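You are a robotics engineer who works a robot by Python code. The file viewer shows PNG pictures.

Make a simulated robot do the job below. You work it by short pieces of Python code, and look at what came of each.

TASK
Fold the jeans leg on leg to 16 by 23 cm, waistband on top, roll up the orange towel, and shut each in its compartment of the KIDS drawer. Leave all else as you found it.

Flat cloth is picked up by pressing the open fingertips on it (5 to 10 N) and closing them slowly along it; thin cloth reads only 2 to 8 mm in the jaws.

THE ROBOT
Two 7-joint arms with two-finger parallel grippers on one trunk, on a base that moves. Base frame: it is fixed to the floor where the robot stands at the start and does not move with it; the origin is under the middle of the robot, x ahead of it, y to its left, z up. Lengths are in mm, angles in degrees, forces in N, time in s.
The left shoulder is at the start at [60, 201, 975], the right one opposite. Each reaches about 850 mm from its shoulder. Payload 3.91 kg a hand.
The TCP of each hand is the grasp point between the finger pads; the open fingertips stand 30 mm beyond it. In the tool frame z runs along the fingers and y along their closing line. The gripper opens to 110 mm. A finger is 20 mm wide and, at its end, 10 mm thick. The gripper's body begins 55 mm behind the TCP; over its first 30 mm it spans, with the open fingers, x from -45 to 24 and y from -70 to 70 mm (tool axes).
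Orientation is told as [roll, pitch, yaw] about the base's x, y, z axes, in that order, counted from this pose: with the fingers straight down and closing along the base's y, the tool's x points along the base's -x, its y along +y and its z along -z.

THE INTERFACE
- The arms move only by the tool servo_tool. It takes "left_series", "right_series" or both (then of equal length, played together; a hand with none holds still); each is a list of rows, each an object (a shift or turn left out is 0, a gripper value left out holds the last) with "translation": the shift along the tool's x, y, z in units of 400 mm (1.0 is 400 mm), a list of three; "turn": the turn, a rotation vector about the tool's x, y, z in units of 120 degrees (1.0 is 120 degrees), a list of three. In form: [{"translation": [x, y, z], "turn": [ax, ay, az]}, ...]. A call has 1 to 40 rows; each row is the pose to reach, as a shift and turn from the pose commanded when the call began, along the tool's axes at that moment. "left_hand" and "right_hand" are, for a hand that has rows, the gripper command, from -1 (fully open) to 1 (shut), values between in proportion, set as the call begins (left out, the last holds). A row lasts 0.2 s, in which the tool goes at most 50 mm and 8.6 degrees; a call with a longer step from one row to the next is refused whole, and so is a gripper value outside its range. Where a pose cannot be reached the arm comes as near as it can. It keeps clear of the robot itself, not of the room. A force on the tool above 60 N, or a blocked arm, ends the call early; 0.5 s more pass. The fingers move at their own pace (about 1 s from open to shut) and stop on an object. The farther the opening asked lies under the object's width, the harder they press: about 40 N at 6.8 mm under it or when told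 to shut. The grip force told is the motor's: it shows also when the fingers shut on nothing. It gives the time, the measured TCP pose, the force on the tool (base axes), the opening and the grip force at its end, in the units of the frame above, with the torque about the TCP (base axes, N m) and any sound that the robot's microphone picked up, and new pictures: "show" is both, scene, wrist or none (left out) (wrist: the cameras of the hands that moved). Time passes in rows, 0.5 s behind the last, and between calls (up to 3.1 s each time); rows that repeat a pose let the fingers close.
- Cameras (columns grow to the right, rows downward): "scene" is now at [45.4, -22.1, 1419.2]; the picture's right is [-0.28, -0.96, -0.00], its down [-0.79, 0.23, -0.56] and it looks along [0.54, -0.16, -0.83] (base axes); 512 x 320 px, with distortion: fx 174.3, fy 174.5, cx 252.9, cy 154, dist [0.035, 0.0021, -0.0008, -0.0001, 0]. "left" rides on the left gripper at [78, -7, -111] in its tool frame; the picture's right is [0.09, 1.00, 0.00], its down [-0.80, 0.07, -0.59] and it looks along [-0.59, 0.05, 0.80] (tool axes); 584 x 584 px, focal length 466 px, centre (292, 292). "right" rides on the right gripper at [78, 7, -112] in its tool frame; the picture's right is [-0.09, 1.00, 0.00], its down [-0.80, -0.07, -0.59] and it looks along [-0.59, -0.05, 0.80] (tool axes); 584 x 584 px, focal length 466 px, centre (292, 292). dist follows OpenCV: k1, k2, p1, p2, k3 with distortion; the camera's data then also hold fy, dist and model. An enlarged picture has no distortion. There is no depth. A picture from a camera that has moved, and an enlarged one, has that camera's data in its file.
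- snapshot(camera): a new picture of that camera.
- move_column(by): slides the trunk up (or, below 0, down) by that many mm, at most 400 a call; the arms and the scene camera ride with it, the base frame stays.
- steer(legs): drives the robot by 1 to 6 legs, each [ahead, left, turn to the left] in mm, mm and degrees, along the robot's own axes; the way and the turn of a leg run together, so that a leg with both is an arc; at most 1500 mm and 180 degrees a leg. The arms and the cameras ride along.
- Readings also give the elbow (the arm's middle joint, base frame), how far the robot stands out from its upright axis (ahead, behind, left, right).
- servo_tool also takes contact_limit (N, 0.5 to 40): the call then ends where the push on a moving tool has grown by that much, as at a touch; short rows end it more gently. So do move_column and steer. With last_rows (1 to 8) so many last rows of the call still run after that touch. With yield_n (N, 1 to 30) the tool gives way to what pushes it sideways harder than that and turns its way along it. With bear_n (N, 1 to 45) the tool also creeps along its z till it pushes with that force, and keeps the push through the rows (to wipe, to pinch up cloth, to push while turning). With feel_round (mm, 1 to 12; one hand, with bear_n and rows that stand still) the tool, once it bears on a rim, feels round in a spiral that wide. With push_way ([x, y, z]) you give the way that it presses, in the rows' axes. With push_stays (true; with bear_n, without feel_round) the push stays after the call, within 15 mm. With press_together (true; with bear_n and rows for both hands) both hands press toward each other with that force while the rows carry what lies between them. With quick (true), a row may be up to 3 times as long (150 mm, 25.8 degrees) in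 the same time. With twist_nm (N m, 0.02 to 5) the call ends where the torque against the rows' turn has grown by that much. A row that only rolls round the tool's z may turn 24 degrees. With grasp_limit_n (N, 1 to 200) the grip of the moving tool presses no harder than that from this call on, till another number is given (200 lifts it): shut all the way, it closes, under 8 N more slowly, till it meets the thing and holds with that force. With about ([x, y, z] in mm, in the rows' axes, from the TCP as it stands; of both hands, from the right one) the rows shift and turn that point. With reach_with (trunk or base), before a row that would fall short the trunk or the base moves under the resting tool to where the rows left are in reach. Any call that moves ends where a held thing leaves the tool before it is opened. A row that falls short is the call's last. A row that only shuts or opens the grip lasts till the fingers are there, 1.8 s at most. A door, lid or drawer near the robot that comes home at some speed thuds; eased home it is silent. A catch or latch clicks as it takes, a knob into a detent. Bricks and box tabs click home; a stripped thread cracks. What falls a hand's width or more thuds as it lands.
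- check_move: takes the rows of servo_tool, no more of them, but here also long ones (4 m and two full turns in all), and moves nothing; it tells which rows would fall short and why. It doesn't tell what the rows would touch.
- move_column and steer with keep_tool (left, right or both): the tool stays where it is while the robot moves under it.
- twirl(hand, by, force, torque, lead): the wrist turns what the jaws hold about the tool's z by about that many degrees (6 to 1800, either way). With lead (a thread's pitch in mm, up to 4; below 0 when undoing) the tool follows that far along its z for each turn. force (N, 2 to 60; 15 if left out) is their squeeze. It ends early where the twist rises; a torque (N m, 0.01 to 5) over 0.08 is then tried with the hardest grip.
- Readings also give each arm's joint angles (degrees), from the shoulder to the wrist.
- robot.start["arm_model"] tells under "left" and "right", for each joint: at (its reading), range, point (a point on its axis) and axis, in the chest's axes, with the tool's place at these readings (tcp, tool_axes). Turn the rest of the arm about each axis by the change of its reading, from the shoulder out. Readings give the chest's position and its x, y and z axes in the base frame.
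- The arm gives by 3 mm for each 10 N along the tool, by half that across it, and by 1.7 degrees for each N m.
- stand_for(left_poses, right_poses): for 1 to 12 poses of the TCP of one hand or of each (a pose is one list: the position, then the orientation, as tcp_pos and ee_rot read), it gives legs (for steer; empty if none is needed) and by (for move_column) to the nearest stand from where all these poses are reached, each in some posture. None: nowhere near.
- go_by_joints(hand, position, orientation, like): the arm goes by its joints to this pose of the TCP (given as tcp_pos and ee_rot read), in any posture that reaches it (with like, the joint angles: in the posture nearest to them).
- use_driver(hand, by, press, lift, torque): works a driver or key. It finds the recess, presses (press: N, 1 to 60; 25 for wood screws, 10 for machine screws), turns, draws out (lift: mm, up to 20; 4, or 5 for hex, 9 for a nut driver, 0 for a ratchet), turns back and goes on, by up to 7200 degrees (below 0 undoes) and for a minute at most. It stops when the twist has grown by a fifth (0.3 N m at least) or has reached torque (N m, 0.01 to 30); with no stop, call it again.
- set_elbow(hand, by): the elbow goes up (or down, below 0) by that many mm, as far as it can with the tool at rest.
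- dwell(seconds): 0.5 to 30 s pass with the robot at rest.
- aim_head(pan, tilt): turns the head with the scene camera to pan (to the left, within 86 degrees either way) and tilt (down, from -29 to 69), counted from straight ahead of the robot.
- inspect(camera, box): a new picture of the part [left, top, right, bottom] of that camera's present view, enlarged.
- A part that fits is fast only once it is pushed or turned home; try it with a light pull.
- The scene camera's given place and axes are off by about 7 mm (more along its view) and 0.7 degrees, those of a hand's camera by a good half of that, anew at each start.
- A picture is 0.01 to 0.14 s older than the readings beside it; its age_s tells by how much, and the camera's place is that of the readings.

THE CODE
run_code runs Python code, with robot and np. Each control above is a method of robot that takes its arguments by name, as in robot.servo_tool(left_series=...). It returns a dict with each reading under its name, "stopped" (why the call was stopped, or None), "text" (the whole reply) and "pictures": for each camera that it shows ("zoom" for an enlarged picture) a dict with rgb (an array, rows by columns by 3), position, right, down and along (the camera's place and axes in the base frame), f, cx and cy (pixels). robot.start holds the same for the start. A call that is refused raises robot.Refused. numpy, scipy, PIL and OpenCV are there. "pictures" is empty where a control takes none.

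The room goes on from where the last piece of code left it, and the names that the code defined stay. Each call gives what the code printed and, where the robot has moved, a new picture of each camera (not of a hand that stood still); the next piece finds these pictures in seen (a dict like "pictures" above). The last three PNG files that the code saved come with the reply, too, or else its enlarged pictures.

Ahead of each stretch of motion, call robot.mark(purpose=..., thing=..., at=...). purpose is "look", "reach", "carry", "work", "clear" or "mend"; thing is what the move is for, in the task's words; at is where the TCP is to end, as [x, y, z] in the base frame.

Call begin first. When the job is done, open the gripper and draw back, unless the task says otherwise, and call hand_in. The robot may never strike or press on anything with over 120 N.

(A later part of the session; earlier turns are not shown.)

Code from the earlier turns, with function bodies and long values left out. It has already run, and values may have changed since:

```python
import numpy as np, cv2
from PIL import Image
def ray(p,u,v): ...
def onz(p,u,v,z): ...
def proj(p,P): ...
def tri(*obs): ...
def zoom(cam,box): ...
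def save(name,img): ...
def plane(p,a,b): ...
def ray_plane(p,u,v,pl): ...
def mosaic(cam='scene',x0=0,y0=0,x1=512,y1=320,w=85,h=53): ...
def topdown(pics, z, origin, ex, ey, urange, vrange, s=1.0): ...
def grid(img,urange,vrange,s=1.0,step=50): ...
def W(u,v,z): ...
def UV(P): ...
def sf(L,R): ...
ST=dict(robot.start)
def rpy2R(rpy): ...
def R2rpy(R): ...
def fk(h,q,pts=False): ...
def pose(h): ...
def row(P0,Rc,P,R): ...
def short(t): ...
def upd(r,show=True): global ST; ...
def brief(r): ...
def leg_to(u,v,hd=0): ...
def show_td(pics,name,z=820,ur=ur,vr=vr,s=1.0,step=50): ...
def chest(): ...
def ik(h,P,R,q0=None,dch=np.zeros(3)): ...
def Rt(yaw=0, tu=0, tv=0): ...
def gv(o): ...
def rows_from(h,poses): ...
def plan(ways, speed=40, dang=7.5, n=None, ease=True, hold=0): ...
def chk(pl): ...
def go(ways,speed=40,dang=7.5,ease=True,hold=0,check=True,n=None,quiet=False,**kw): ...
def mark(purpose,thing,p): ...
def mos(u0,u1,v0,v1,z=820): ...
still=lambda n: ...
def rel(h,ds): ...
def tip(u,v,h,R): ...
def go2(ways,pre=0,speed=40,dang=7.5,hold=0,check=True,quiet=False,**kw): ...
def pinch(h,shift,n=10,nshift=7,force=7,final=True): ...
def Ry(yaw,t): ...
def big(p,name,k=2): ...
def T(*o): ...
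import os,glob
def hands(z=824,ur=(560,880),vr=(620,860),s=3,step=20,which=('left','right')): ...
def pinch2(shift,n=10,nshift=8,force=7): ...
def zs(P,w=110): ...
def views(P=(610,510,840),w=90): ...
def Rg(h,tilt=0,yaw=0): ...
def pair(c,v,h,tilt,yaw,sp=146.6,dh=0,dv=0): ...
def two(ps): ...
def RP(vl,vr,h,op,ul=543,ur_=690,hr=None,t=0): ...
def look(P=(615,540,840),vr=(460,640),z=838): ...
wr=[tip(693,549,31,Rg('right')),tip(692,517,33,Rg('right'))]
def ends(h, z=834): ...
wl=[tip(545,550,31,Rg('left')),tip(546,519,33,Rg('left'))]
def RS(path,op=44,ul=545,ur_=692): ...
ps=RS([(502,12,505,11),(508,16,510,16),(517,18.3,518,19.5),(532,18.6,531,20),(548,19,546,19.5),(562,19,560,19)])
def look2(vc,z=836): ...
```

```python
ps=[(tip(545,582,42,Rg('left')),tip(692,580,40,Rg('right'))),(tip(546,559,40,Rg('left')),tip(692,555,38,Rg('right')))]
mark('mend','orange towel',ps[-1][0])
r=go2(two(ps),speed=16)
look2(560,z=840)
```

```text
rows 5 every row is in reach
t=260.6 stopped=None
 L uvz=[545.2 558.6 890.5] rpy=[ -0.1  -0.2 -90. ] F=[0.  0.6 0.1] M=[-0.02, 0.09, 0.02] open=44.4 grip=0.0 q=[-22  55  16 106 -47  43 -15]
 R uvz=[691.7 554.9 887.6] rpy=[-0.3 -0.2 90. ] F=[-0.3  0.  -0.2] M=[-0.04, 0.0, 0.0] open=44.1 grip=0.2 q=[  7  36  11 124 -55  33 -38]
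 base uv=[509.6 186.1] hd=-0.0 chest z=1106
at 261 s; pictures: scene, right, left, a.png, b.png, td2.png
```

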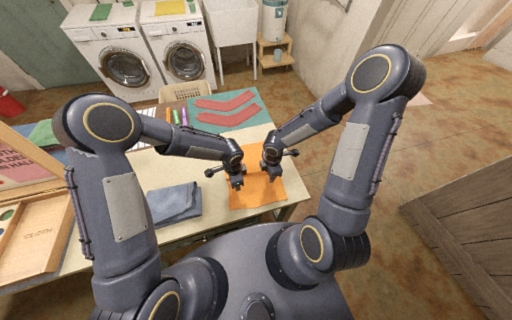

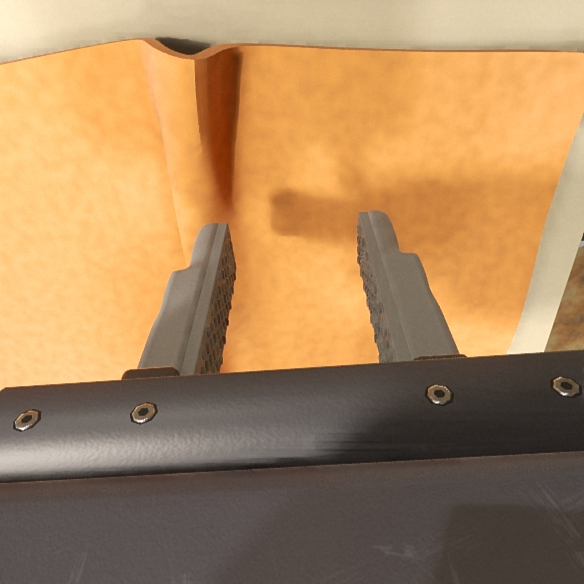

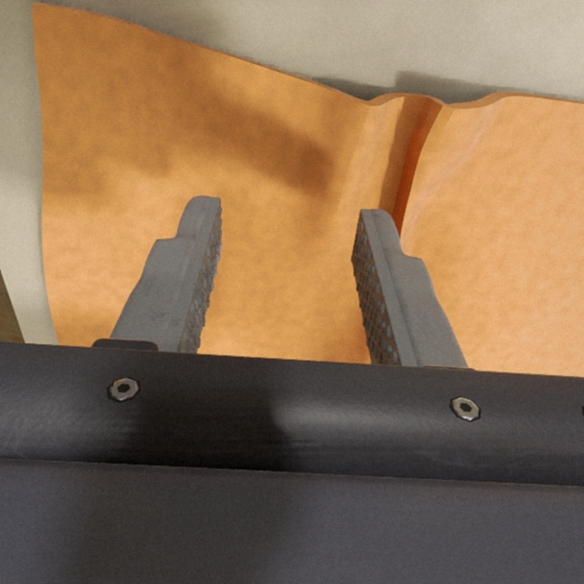

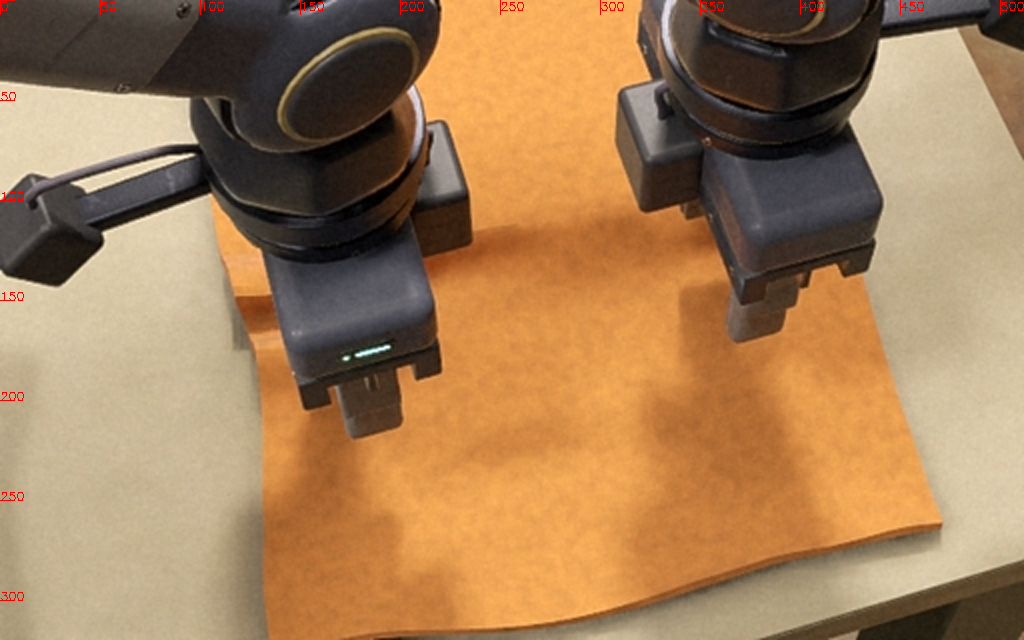

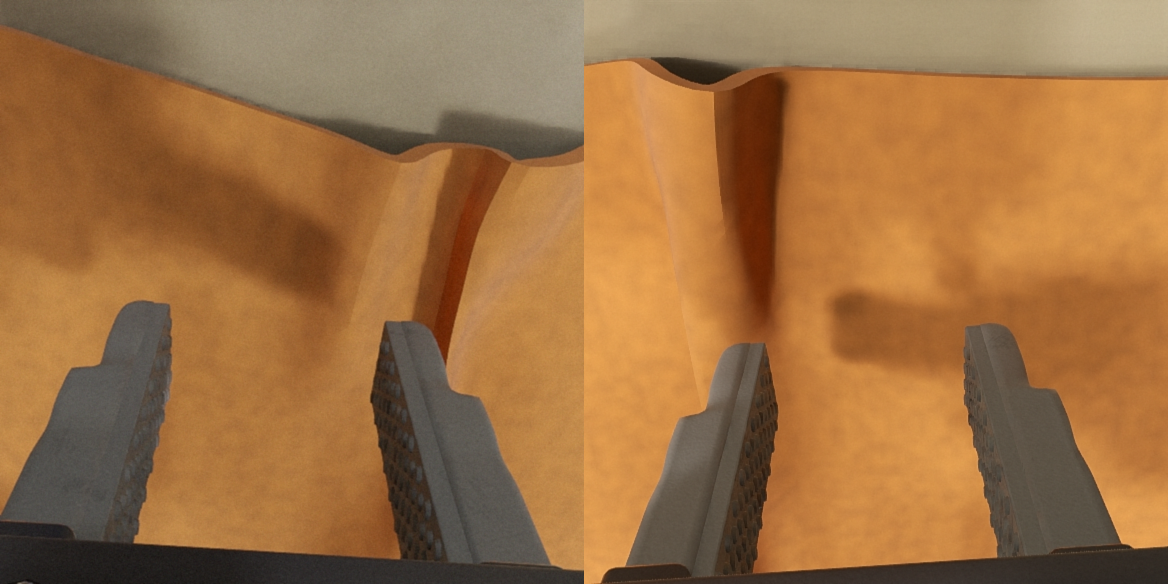

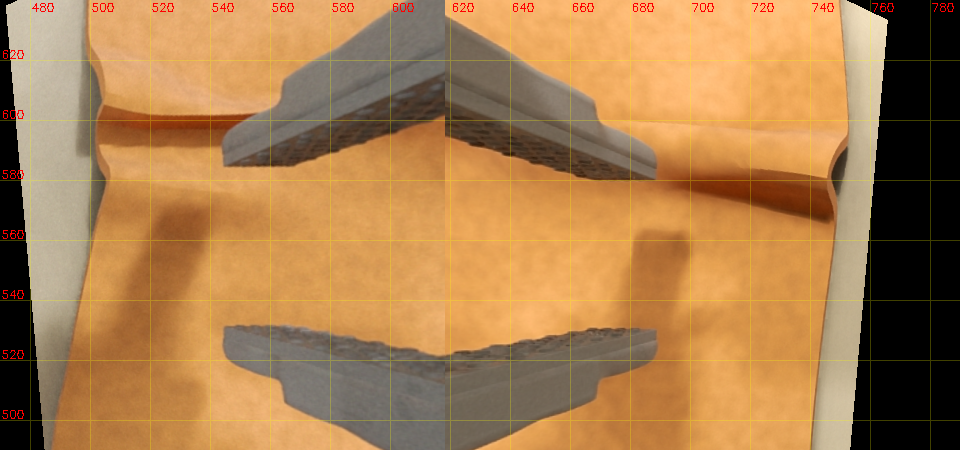

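```python
ps=[(tip(548,600,60,Rg('left')),tip(694,600,60,Rg('right'))),(tip(553,757,60,Rg('left')),tip(698,752,60,Rg('right')))]
mark('mend','orange towel',ps[-1][0])
r=go2(two(ps),speed=35,left_hand=gv(50),right_hand=gv(50))
look((630,720,830),vr=(680,850),z=824)
```

```text
rows 7 every row is in reach
t=262.7 stopped=None
 L uvz=[553.2 757.4 910. ] rpy=[ -0.2   0.4 -90.1] F=[0.1 0.5 0. ] M=[0.0, 0.07, 0.01] open=50.2 grip=0.1 q=[-16  70  19  59 -40  67 -45]
 R uvz=[698.6 751.7 910. ] rpy=[ 0.   0.2 90.1] F=[-0.4 -0.1 -0.4] M=[-0.06, -0.03, 0.01] open=49.9 grip=0.0 q=[  9  53  19  79 -43  59 -62]
 base uv=[509.6 186.1] hd=-0.0 chest z=1105
at 263 s; pictures: scene, right, left, a.png, td2.png
```

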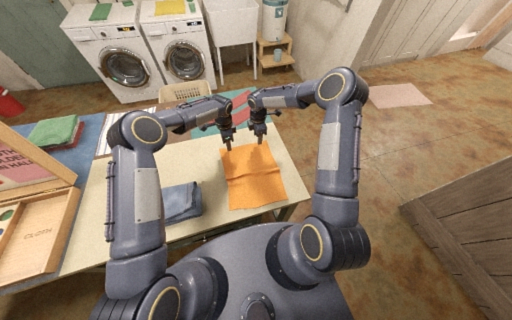

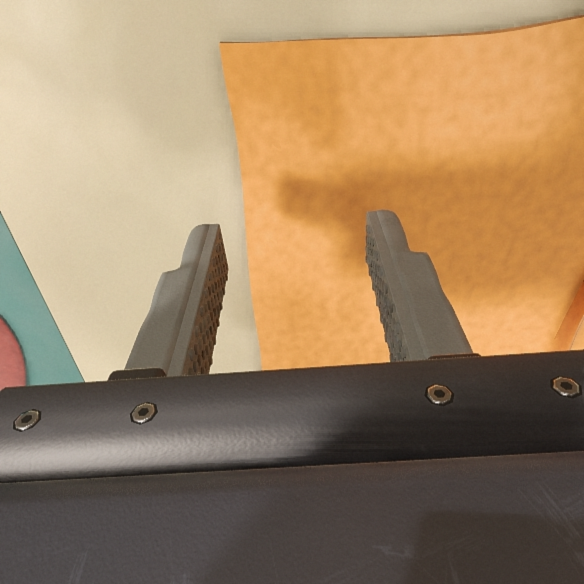

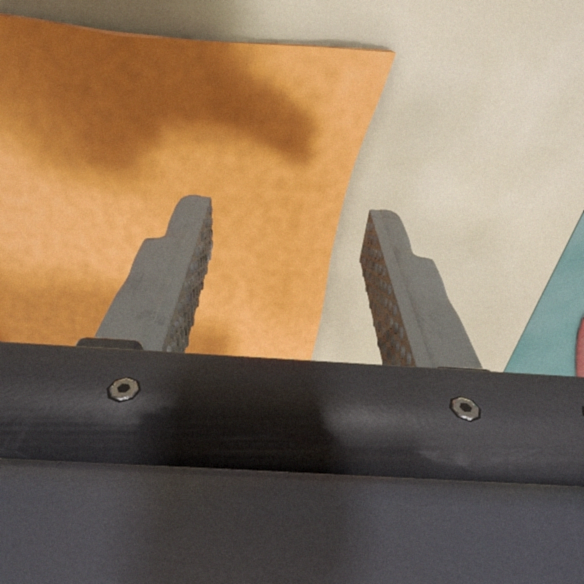

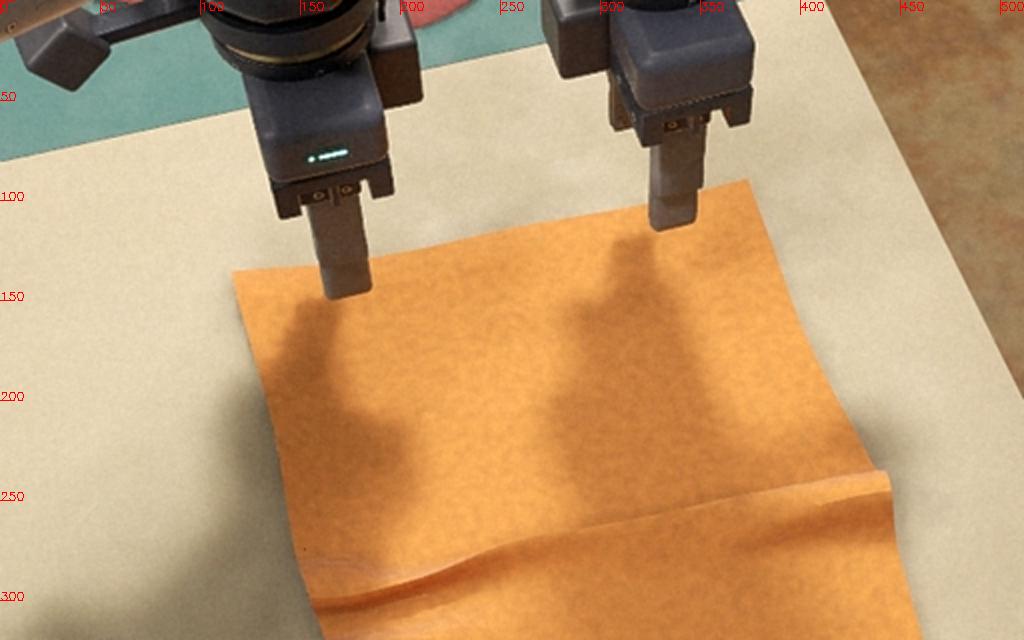

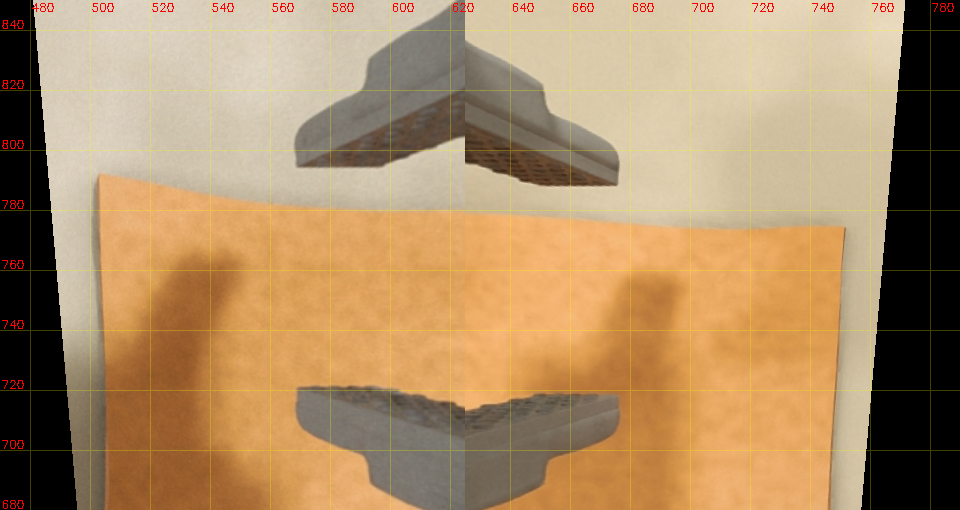

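```python
import inspect as _insp
p=robot.snapshot(camera='scene')['pictures']['scene'];big(p,'a.png')
M=mos(430,830,400,900)
show_td(M,'b.png',z=824,ur=(430,830),vr=(400,900),s=2,step=50)
H=hands(z=824,ur=(470,790),vr=(690,850),s=3)
l=np.array(Image.open('td2.png'));rr=np.array(Image.open('td3.png'));save('td2.png',np.hstack([l[:,:465],rr[:,465:]]));os.remove('td3.png')
for h in('left','right'): print(UV(ST[h+'_tcp_pos']),ST[h+'_ee_rot'],ST[h+'_opening'],ST[h+'_joint angles'])
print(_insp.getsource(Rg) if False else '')
```

```text
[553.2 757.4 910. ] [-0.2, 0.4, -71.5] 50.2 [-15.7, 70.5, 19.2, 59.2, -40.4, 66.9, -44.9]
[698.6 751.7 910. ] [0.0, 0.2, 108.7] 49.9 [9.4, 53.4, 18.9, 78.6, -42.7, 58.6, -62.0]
at 263 s; pictures: a.png, b.png, td2.png
```

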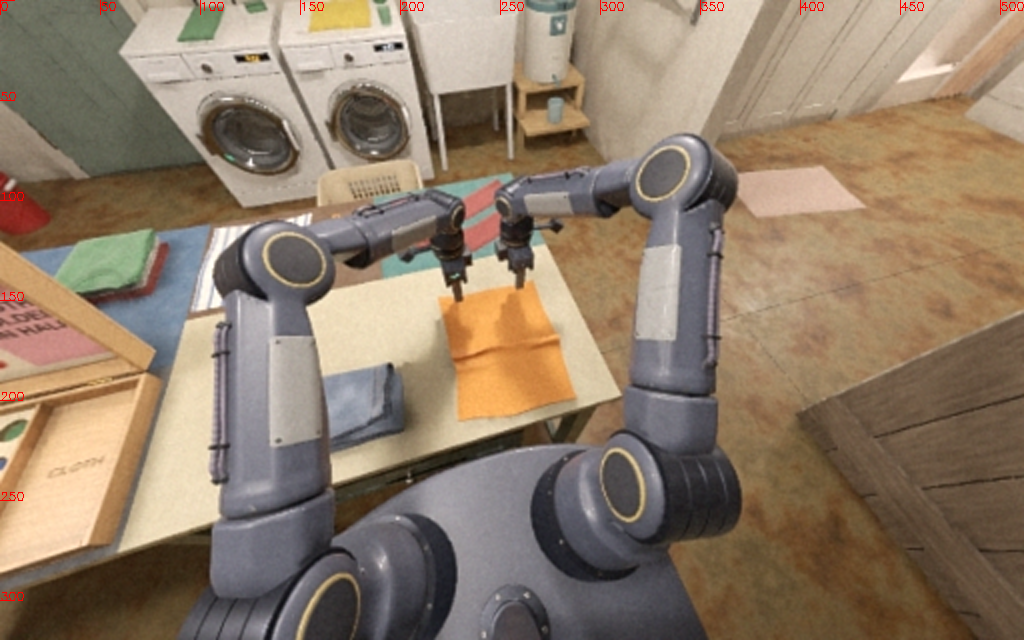

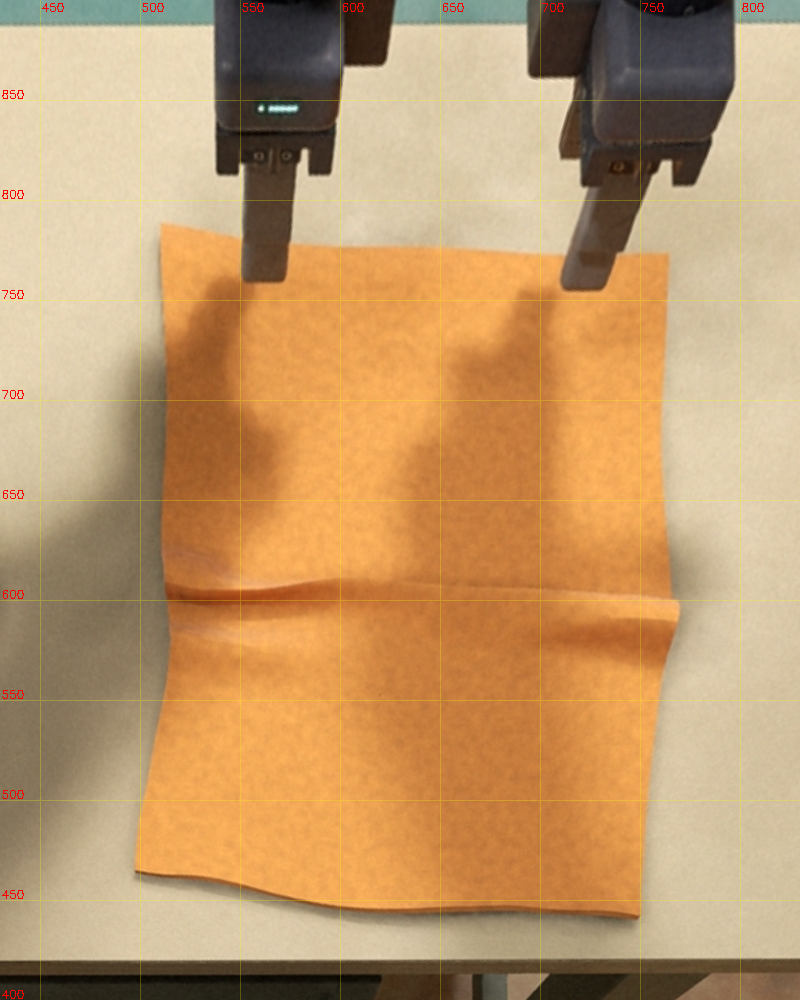

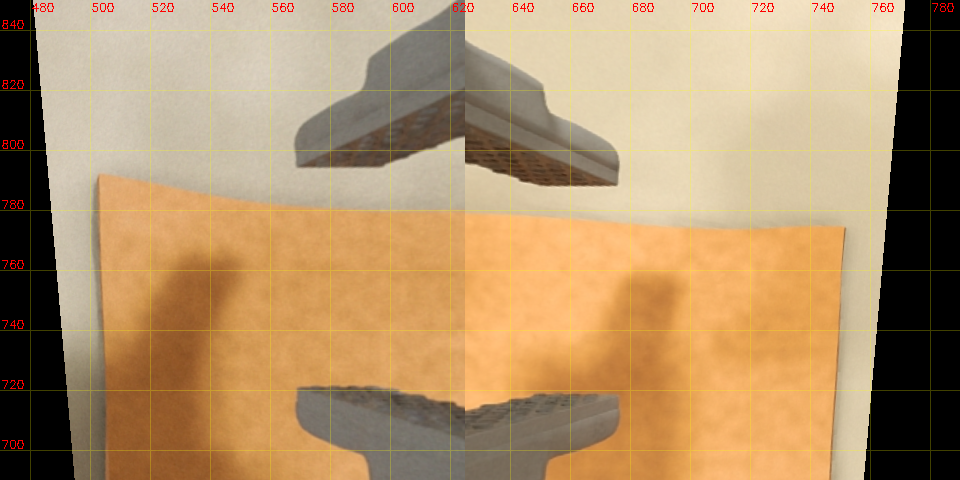

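```python
wl=tip(553,783-21.5,7,Rg('left',-2.8,-6));wr=tip(698.6,774.3-21.5,7,Rg('right',-2.8,-1))
mark('reach','orange towel',wr)
r=go({'left':[wl],'right':[wr]},speed=25)
r=pinch2((0,-10,0),n=12,nshift=12)
look2(750,z=830)
```

```text
rows 4 every row is in reach
t=263.9 stopped=None
 L uvz=[553.6 763.5 856.5] rpy=[ -2.5   0.1 -95.9] F=[ 0.   0.6 -0.2] M=[-0.01, 0.09, 0.02] open=50.2 grip=0.1 q=[-14  78  19  54 -41  66 -53]
 R uvz=[698.3 755.4 856.8] rpy=[ 2.8 -0.1 88.9] F=[ 0.   0.3 -0.1] M=[-0.01, 0.05, 0.01] open=49.9 grip=0.1 q=[ 10  61  17  74 -43  57 -62]
 base uv=[509.6 186.1] hd=-0.0 chest z=1105
t=265.2 stopped=None
 L uvz=[553.8 762.9 851.5] rpy=[ -2.7   0.  -95.8] F=[-0.8 -0.4  7.7] M=[-0.06, 0.31, -0.01] open=50.5 grip=0.3 q=[-14  79  19  53 -41  66 -53]
 R uvz=[698.4 755.1 851.4] rpy=[ 2.9  0.  88.9] F=[-0.4 -0.4  7.2] M=[-0.08, 0.19, -0.02] open=49.9 grip=0.1 q=[ 10  62  17  74 -43  57 -62]
 base uv=[509.6 186.1] hd=-0.0 chest z=1105
t=271.1 stopped=None
 L uvz=[553.6 754.4 852.5] rpy=[ -2.4  -0.2 -95.8] F=[-0.5  2.2  7.4] M=[0.01, 0.09, -0.01] open=12.5 grip=5.5 q=[-14  77  19  57 -41  64 -51]
 R uvz=[698.2 746.1 852.5] rpy=[ 2.4  0.1 88.7] F=[-0.7  1.7  6.1] M=[0.0, 0.02, 0.01] open=5.8 grip=8.5 q=[ 10  60  16  77 -43  55 -61]
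 base uv=[509.6 186.1] hd=-0.0 chest z=1105
t=271.9 stopped=None
 L uvz=[553.6 753.  852.7] rpy=[ -2.5  -0.2 -95.8] F=[-0.6 -0.4  6.1] M=[-0.04, 0.15, 0.0] open=8.4 grip=22.0 q=[-14  77  19  57 -41  64 -51]
 R uvz=[698.  745.1 852.5] rpy=[ 2.8  0.  88.7] F=[-0.1  0.8  5.7] M=[-0.03, 0.01, 0.01] open=4.6 grip=39.8 q=[ 10  60  16  77 -43  55 -61]
 base uv=[509.5 186. ] hd=-0.1 chest z=1105
at 272 s; pictures: scene, right, left, a.png, b.png, td2.png
```

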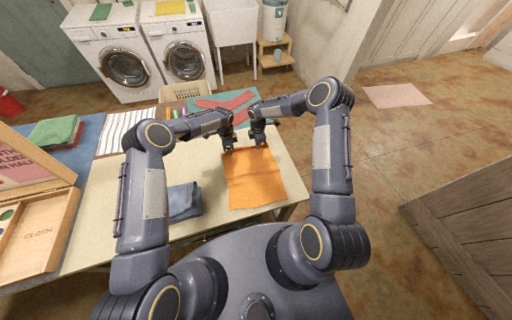

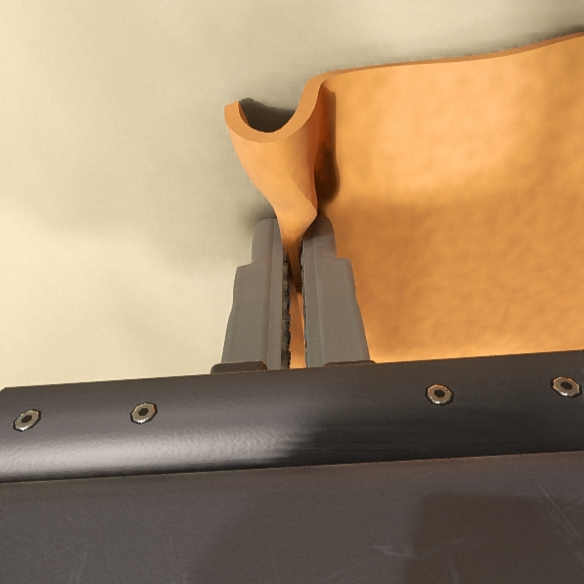

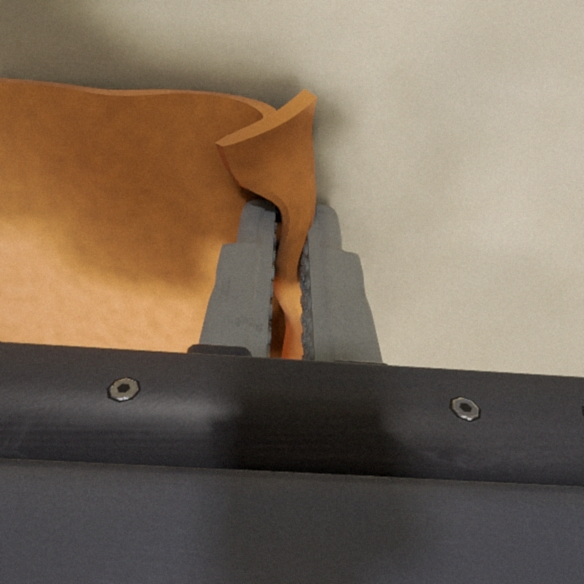

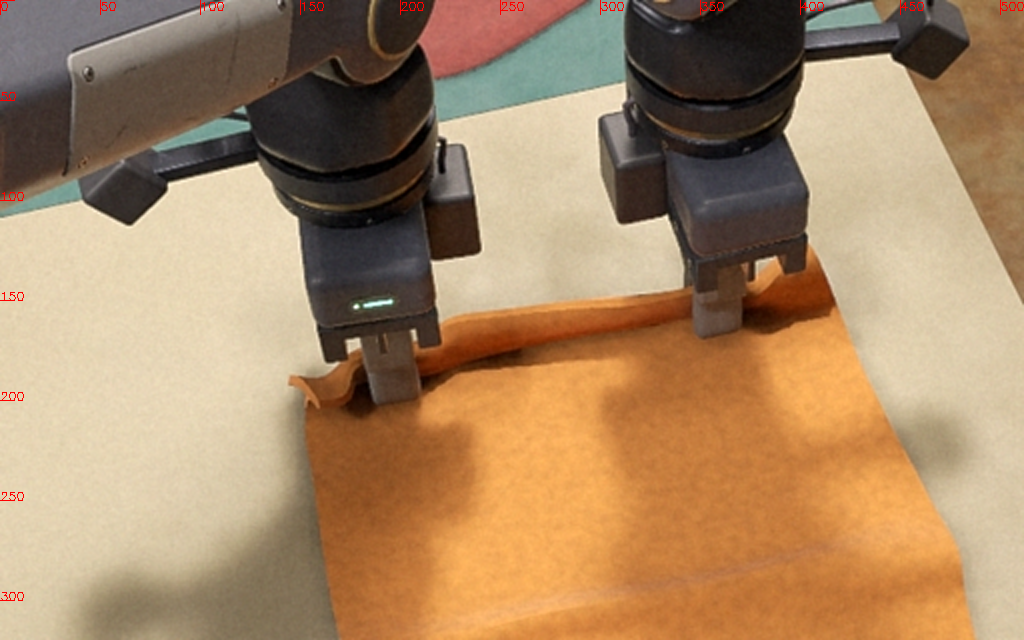

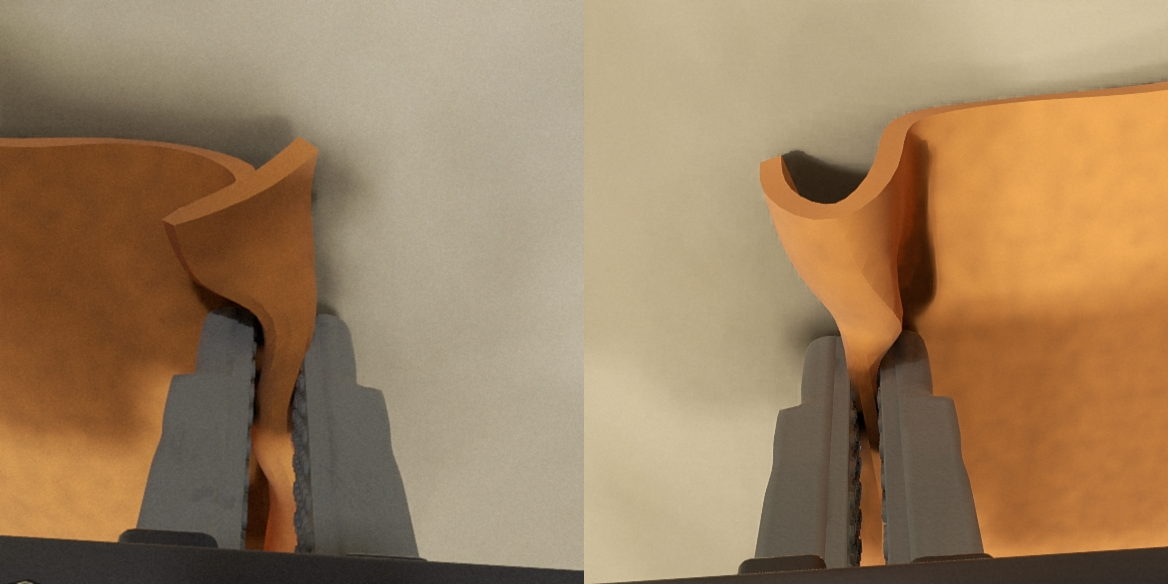

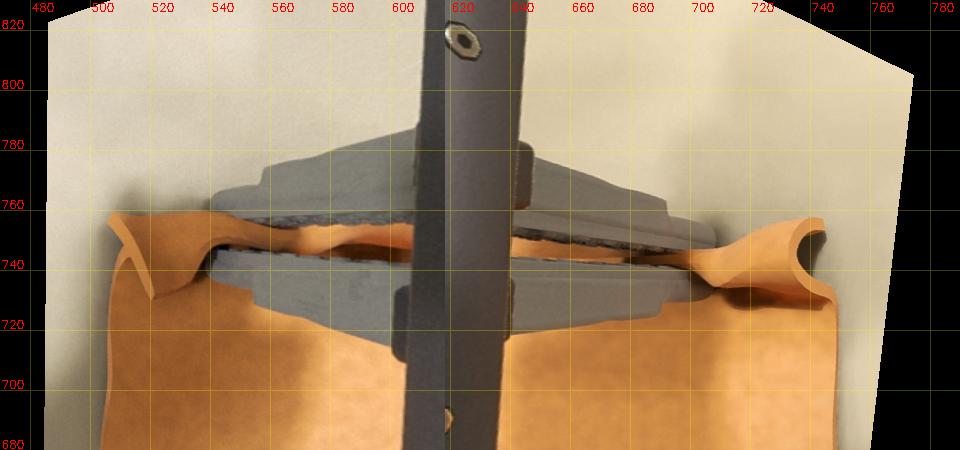

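```python
a=zs((590,750,835),50);big(a,'a.png')
c=zoom('left',[190,70,370,370]);b=zoom('right',[200,70,380,370])
save('b.png',np.hstack([c['rgb'],b['rgb']]))
r=robot.snapshot(camera='left');print(r['text'][:600])
```

```text
taken
at 272 s; pictures: a.png, b.png
```

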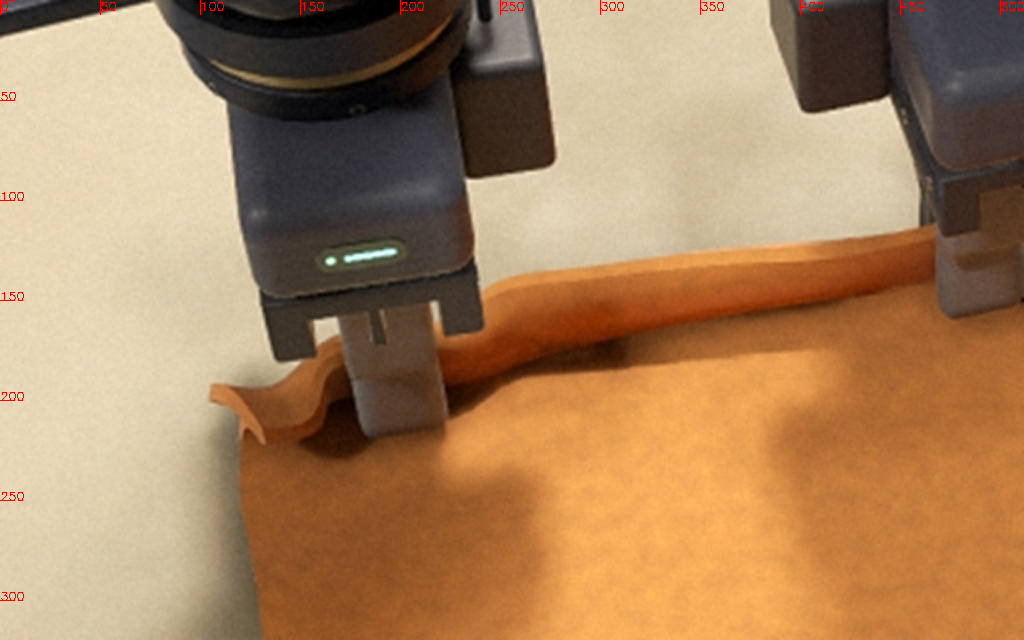

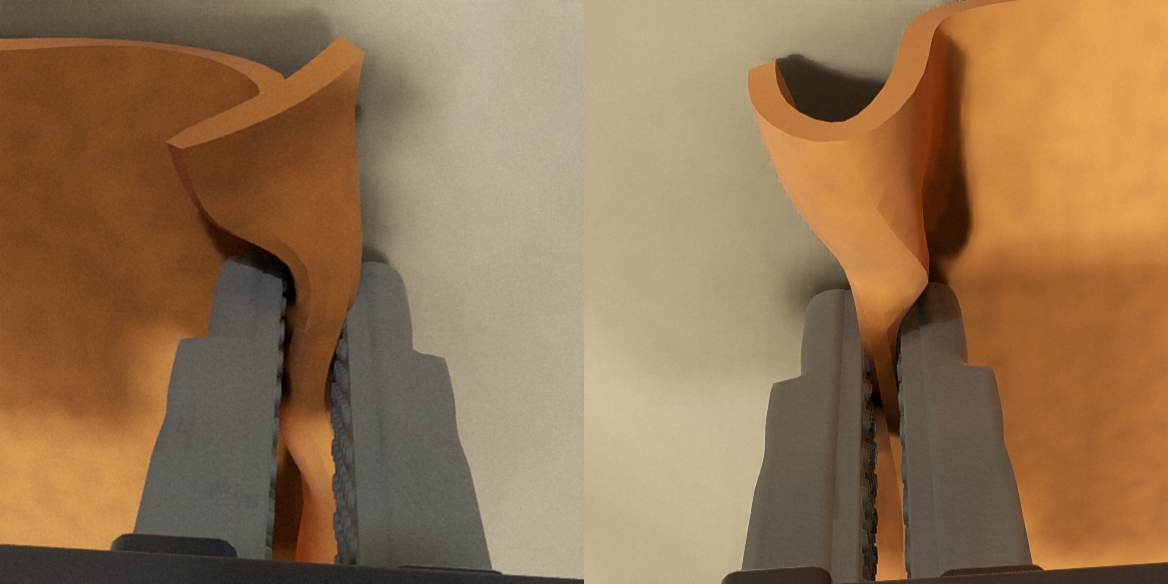

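```python
def tst(ps,speed=48):
    pl=plan(two(ps),speed,8.4,ease=False)
    n=len(pl['left_series'])
    if n>40: pl={k:v[::2]+[v[-1]] for k,v in pl.items()}
    t=robot.check_move(**pl)['text'];return 'ok' if 'every row is in reach' in t else t[:260]
for v in (500,540,580,620,660):
    for t in (30,20,-50,-60,-70):
        print(v,t,tst([pair(626,v,30,0,0,145),pair(626,v,14,t,0,145)]))
for dv in (0,30,50):
    print(dv,tst([pair(626,*x,0,145) for x in [(742,50,0),(775+dv*.4,200,10),(820+dv,362,20+dv*.1),(834+dv,328,20+dv*.1),(797+dv,293,20),(735+dv,251,18),(608+dv,136,14),(508+dv,45,8),(476+dv,14,0)]]))
```

```text
500 30 ok
500 20 ok
500 -50 ok
500 -60 ok
500 -70 ok
540 30 ok
540 20 ok
540 -50 ok
540 -60 ok
540 -70 ok
580 30 ok
580 20 ok
580 -50 ok
580 -60 ok
580 -70 left hand would fall short: row 17 (row 17: joint 6 at its end (1 is at the shoulder); short by 7.0 mm and 4.0 degrees; no clear posture reaches the last pose from here; it does with the base 100.0 mm ahead and 0.0 to the left; it does with the tool turned by 
620 30 ok
620 20 ok
620 -50 ok
620 -60 left hand would fall short: row 14 (row 14: joint 6 at its end (1 is at the shoulder); short by 5.0 mm and 3.0 degrees; no clear posture reaches the last pose from here; it does with the base 100.0 mm ahead and 0.0 to the left; it does with the tool turned by 
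620 -70 left hand would fall short: row 14, 15 (row 14: joint 6 at its end (1 is at the shoulder); short by 8.0 mm and 6.0 degrees; no clear posture reaches the last pose from here; it does with the base 100.0 mm ahead and 0.0 to the left; it does with the tool turned
660 30 ok
660 20 ok
660 -50 left hand would fall short: row 11 (row 11: joint 6 at its end (1 is at the shoulder); short by 4.0 mm and 2.0 degrees; no clear posture reaches the last pose from here; it does with the base 100.0 mm ahead and 0.0 to the left; it does with the tool turned by 
660 -60 left hand would fall short: row 11, 12 (row 11: joint 6 at its end (1 is at the shoulder); short by 6.0 mm and 5.0 degrees; no clear posture reaches the last pose from here; it does with the base 100.0 mm ahead and 0.0 to the left; it does with the tool turned
660 -70 left hand would fall short: row 12, 13, 14 (row 12: joint 6 at its end (1 is at the shoulder); short by 9.0 mm and 7.0 degrees; no clear posture reaches the last pose from here; it does with the base 200.0 mm ahead and 0.0 to the left; with reach_with the robo
0 ok
30 ok
50 ok
at 272 s; pictures: scene
```

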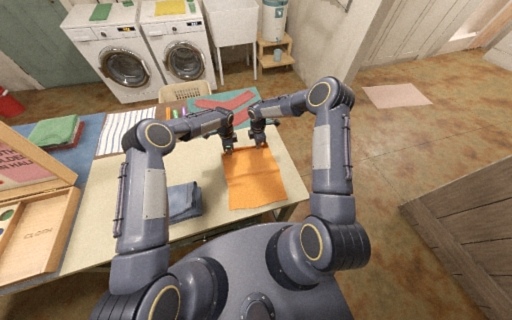

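```python
ps=[pair(626,*x,0,144.6) for x in [(748,50,0),(795,200,10),(868,362,25)]]
mark('work','orange towel',ps[-1][1])
r=go(two(ps),speed=36,hold=2)
_=views((626,860,1100),w=130)
```

```text
rows 14 every row is in reach
t=275.6 stopped=None
 L uvz=[ 554.4  854.4 1205.6] rpy=[ 25.   -0.1 -90.1] F=[ 0.5  0.3 -0.1] M=[-0.03, 0.04, -0.01] open=6.7 grip=15.1 q=[-30  64  16  19 -44  86 -61]
 R uvz=[ 698.2  854.1 1205.8] rpy=[-24.9   0.1  90.3] F=[-1.2 -0.3 -0.7] M=[-0.06, 0.01, -0.03] open=4.6 grip=40.0 q=[ -3  41  22  48 -41  75 -73]
 base uv=[509.6 186.1] hd=-0.0 chest z=1105
at 278 s; pictures: scene, right, left, a.png, b.png
```

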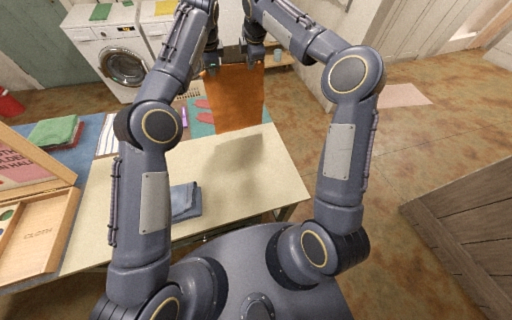

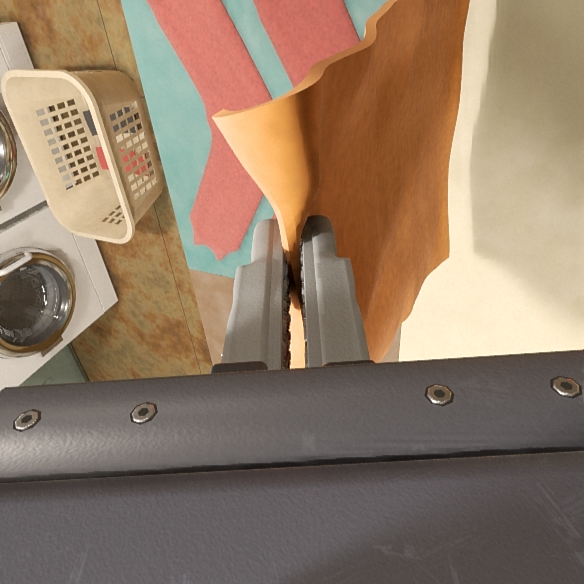

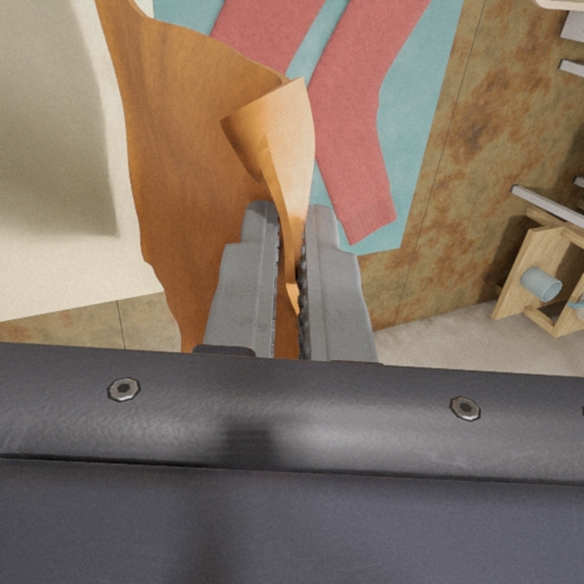

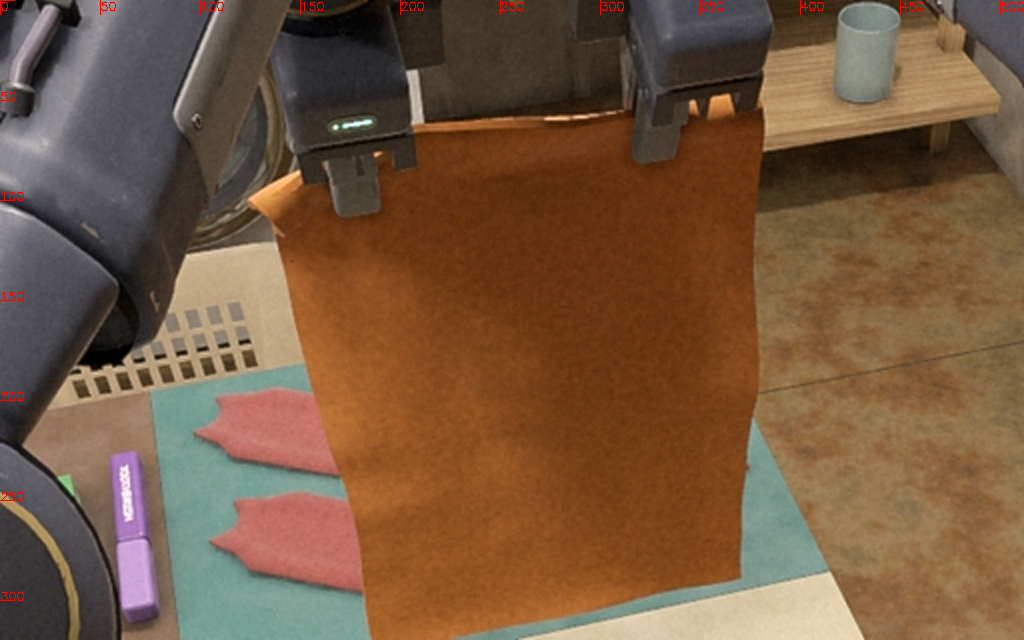

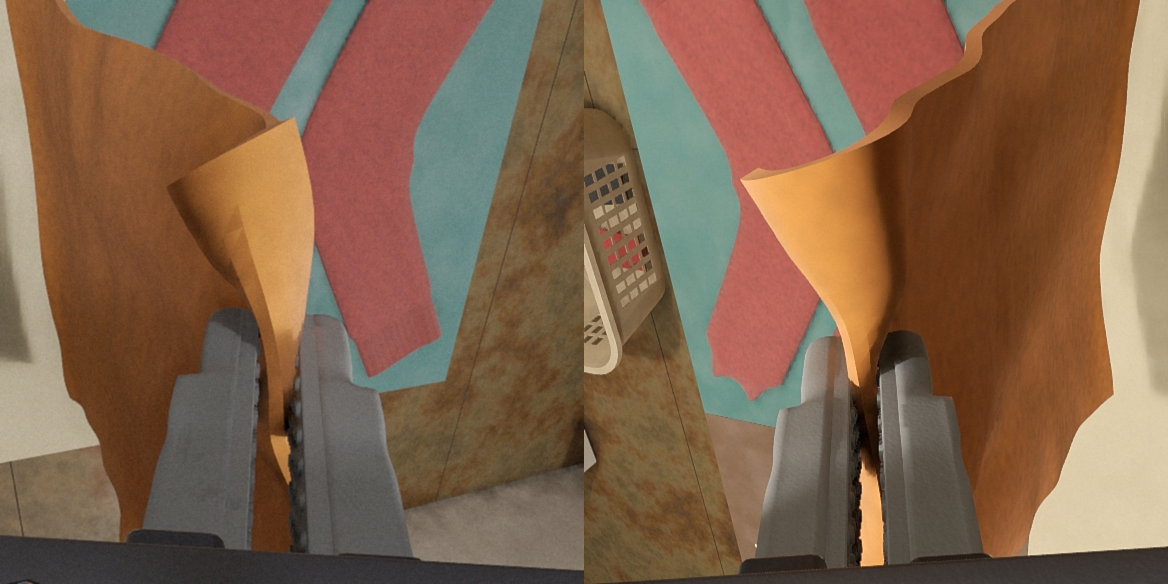

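```python
a=zs((550,865,1185),45);big(a,'a.png')
c=zoom('left',[205,60,355,360]);b=zoom('right',[200,60,350,360])
save('b.png',np.hstack([c['rgb'],b['rgb']]))
```

```text
at 281 s; pictures: a.png, b.png
```

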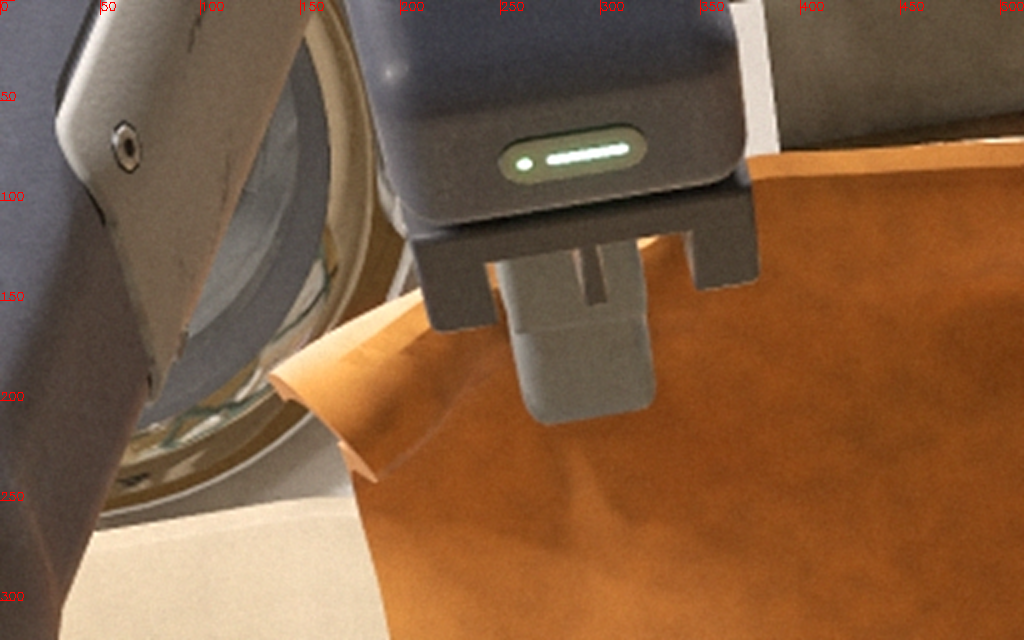

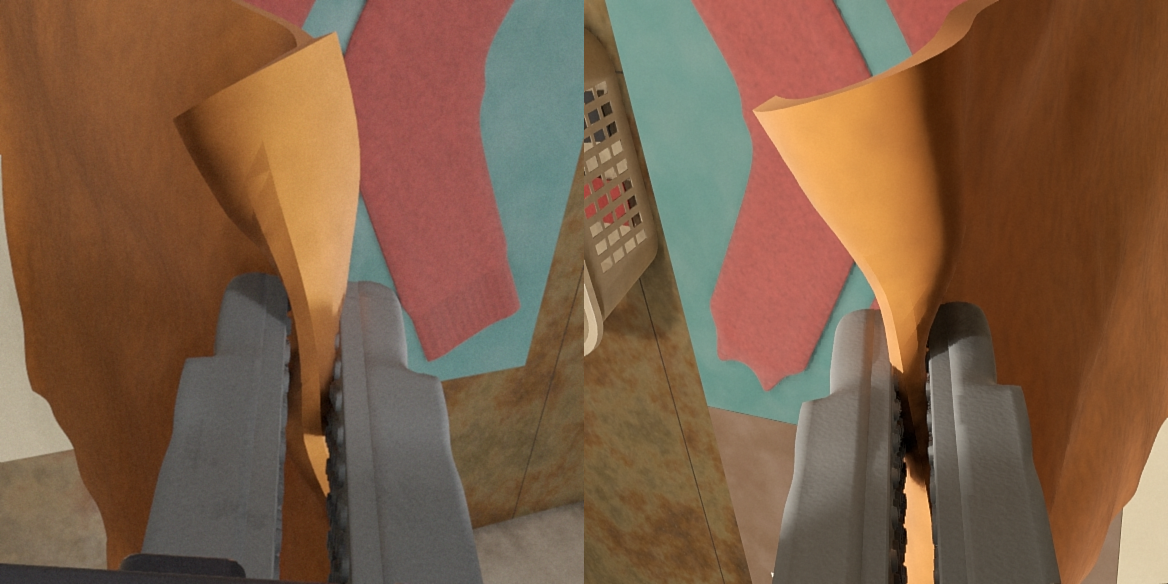

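```python
ps=[pair(626,*x,0,145) for x in [(880,330,24),(847,293,20),(785,251,18),(658,136,14),(560,45,8),(528,14,0)]]
mark('work','orange towel',ps[-1][1])
r=go(two(ps),speed=32,hold=1)
look2(545,z=830)
```

```text
rows 18 every row is in reach
t=285.7 stopped=None
 L uvz=[552.9 528.7 863. ] rpy=[  0.1   0.  -89.9] F=[0.8 0.5 0.2] M=[-0.03, 0.06, 0.0] open=7.0 grip=15.0 q=[-26  58  14 110 -51  37  -7]
 R uvz=[697.4 529.4 863.3] rpy=[-0.3 -0.2 90. ] F=[-1.1  0.1 -0.1] M=[0.01, -0.14, 0.01] open=4.6 grip=40.2 q=[  6  38   7 129 -64  27 -29]
 base uv=[509.6 186.1] hd=-0.0 chest z=1105
at 286 s; pictures: scene, right, left, a.png, b.png, td2.png
```

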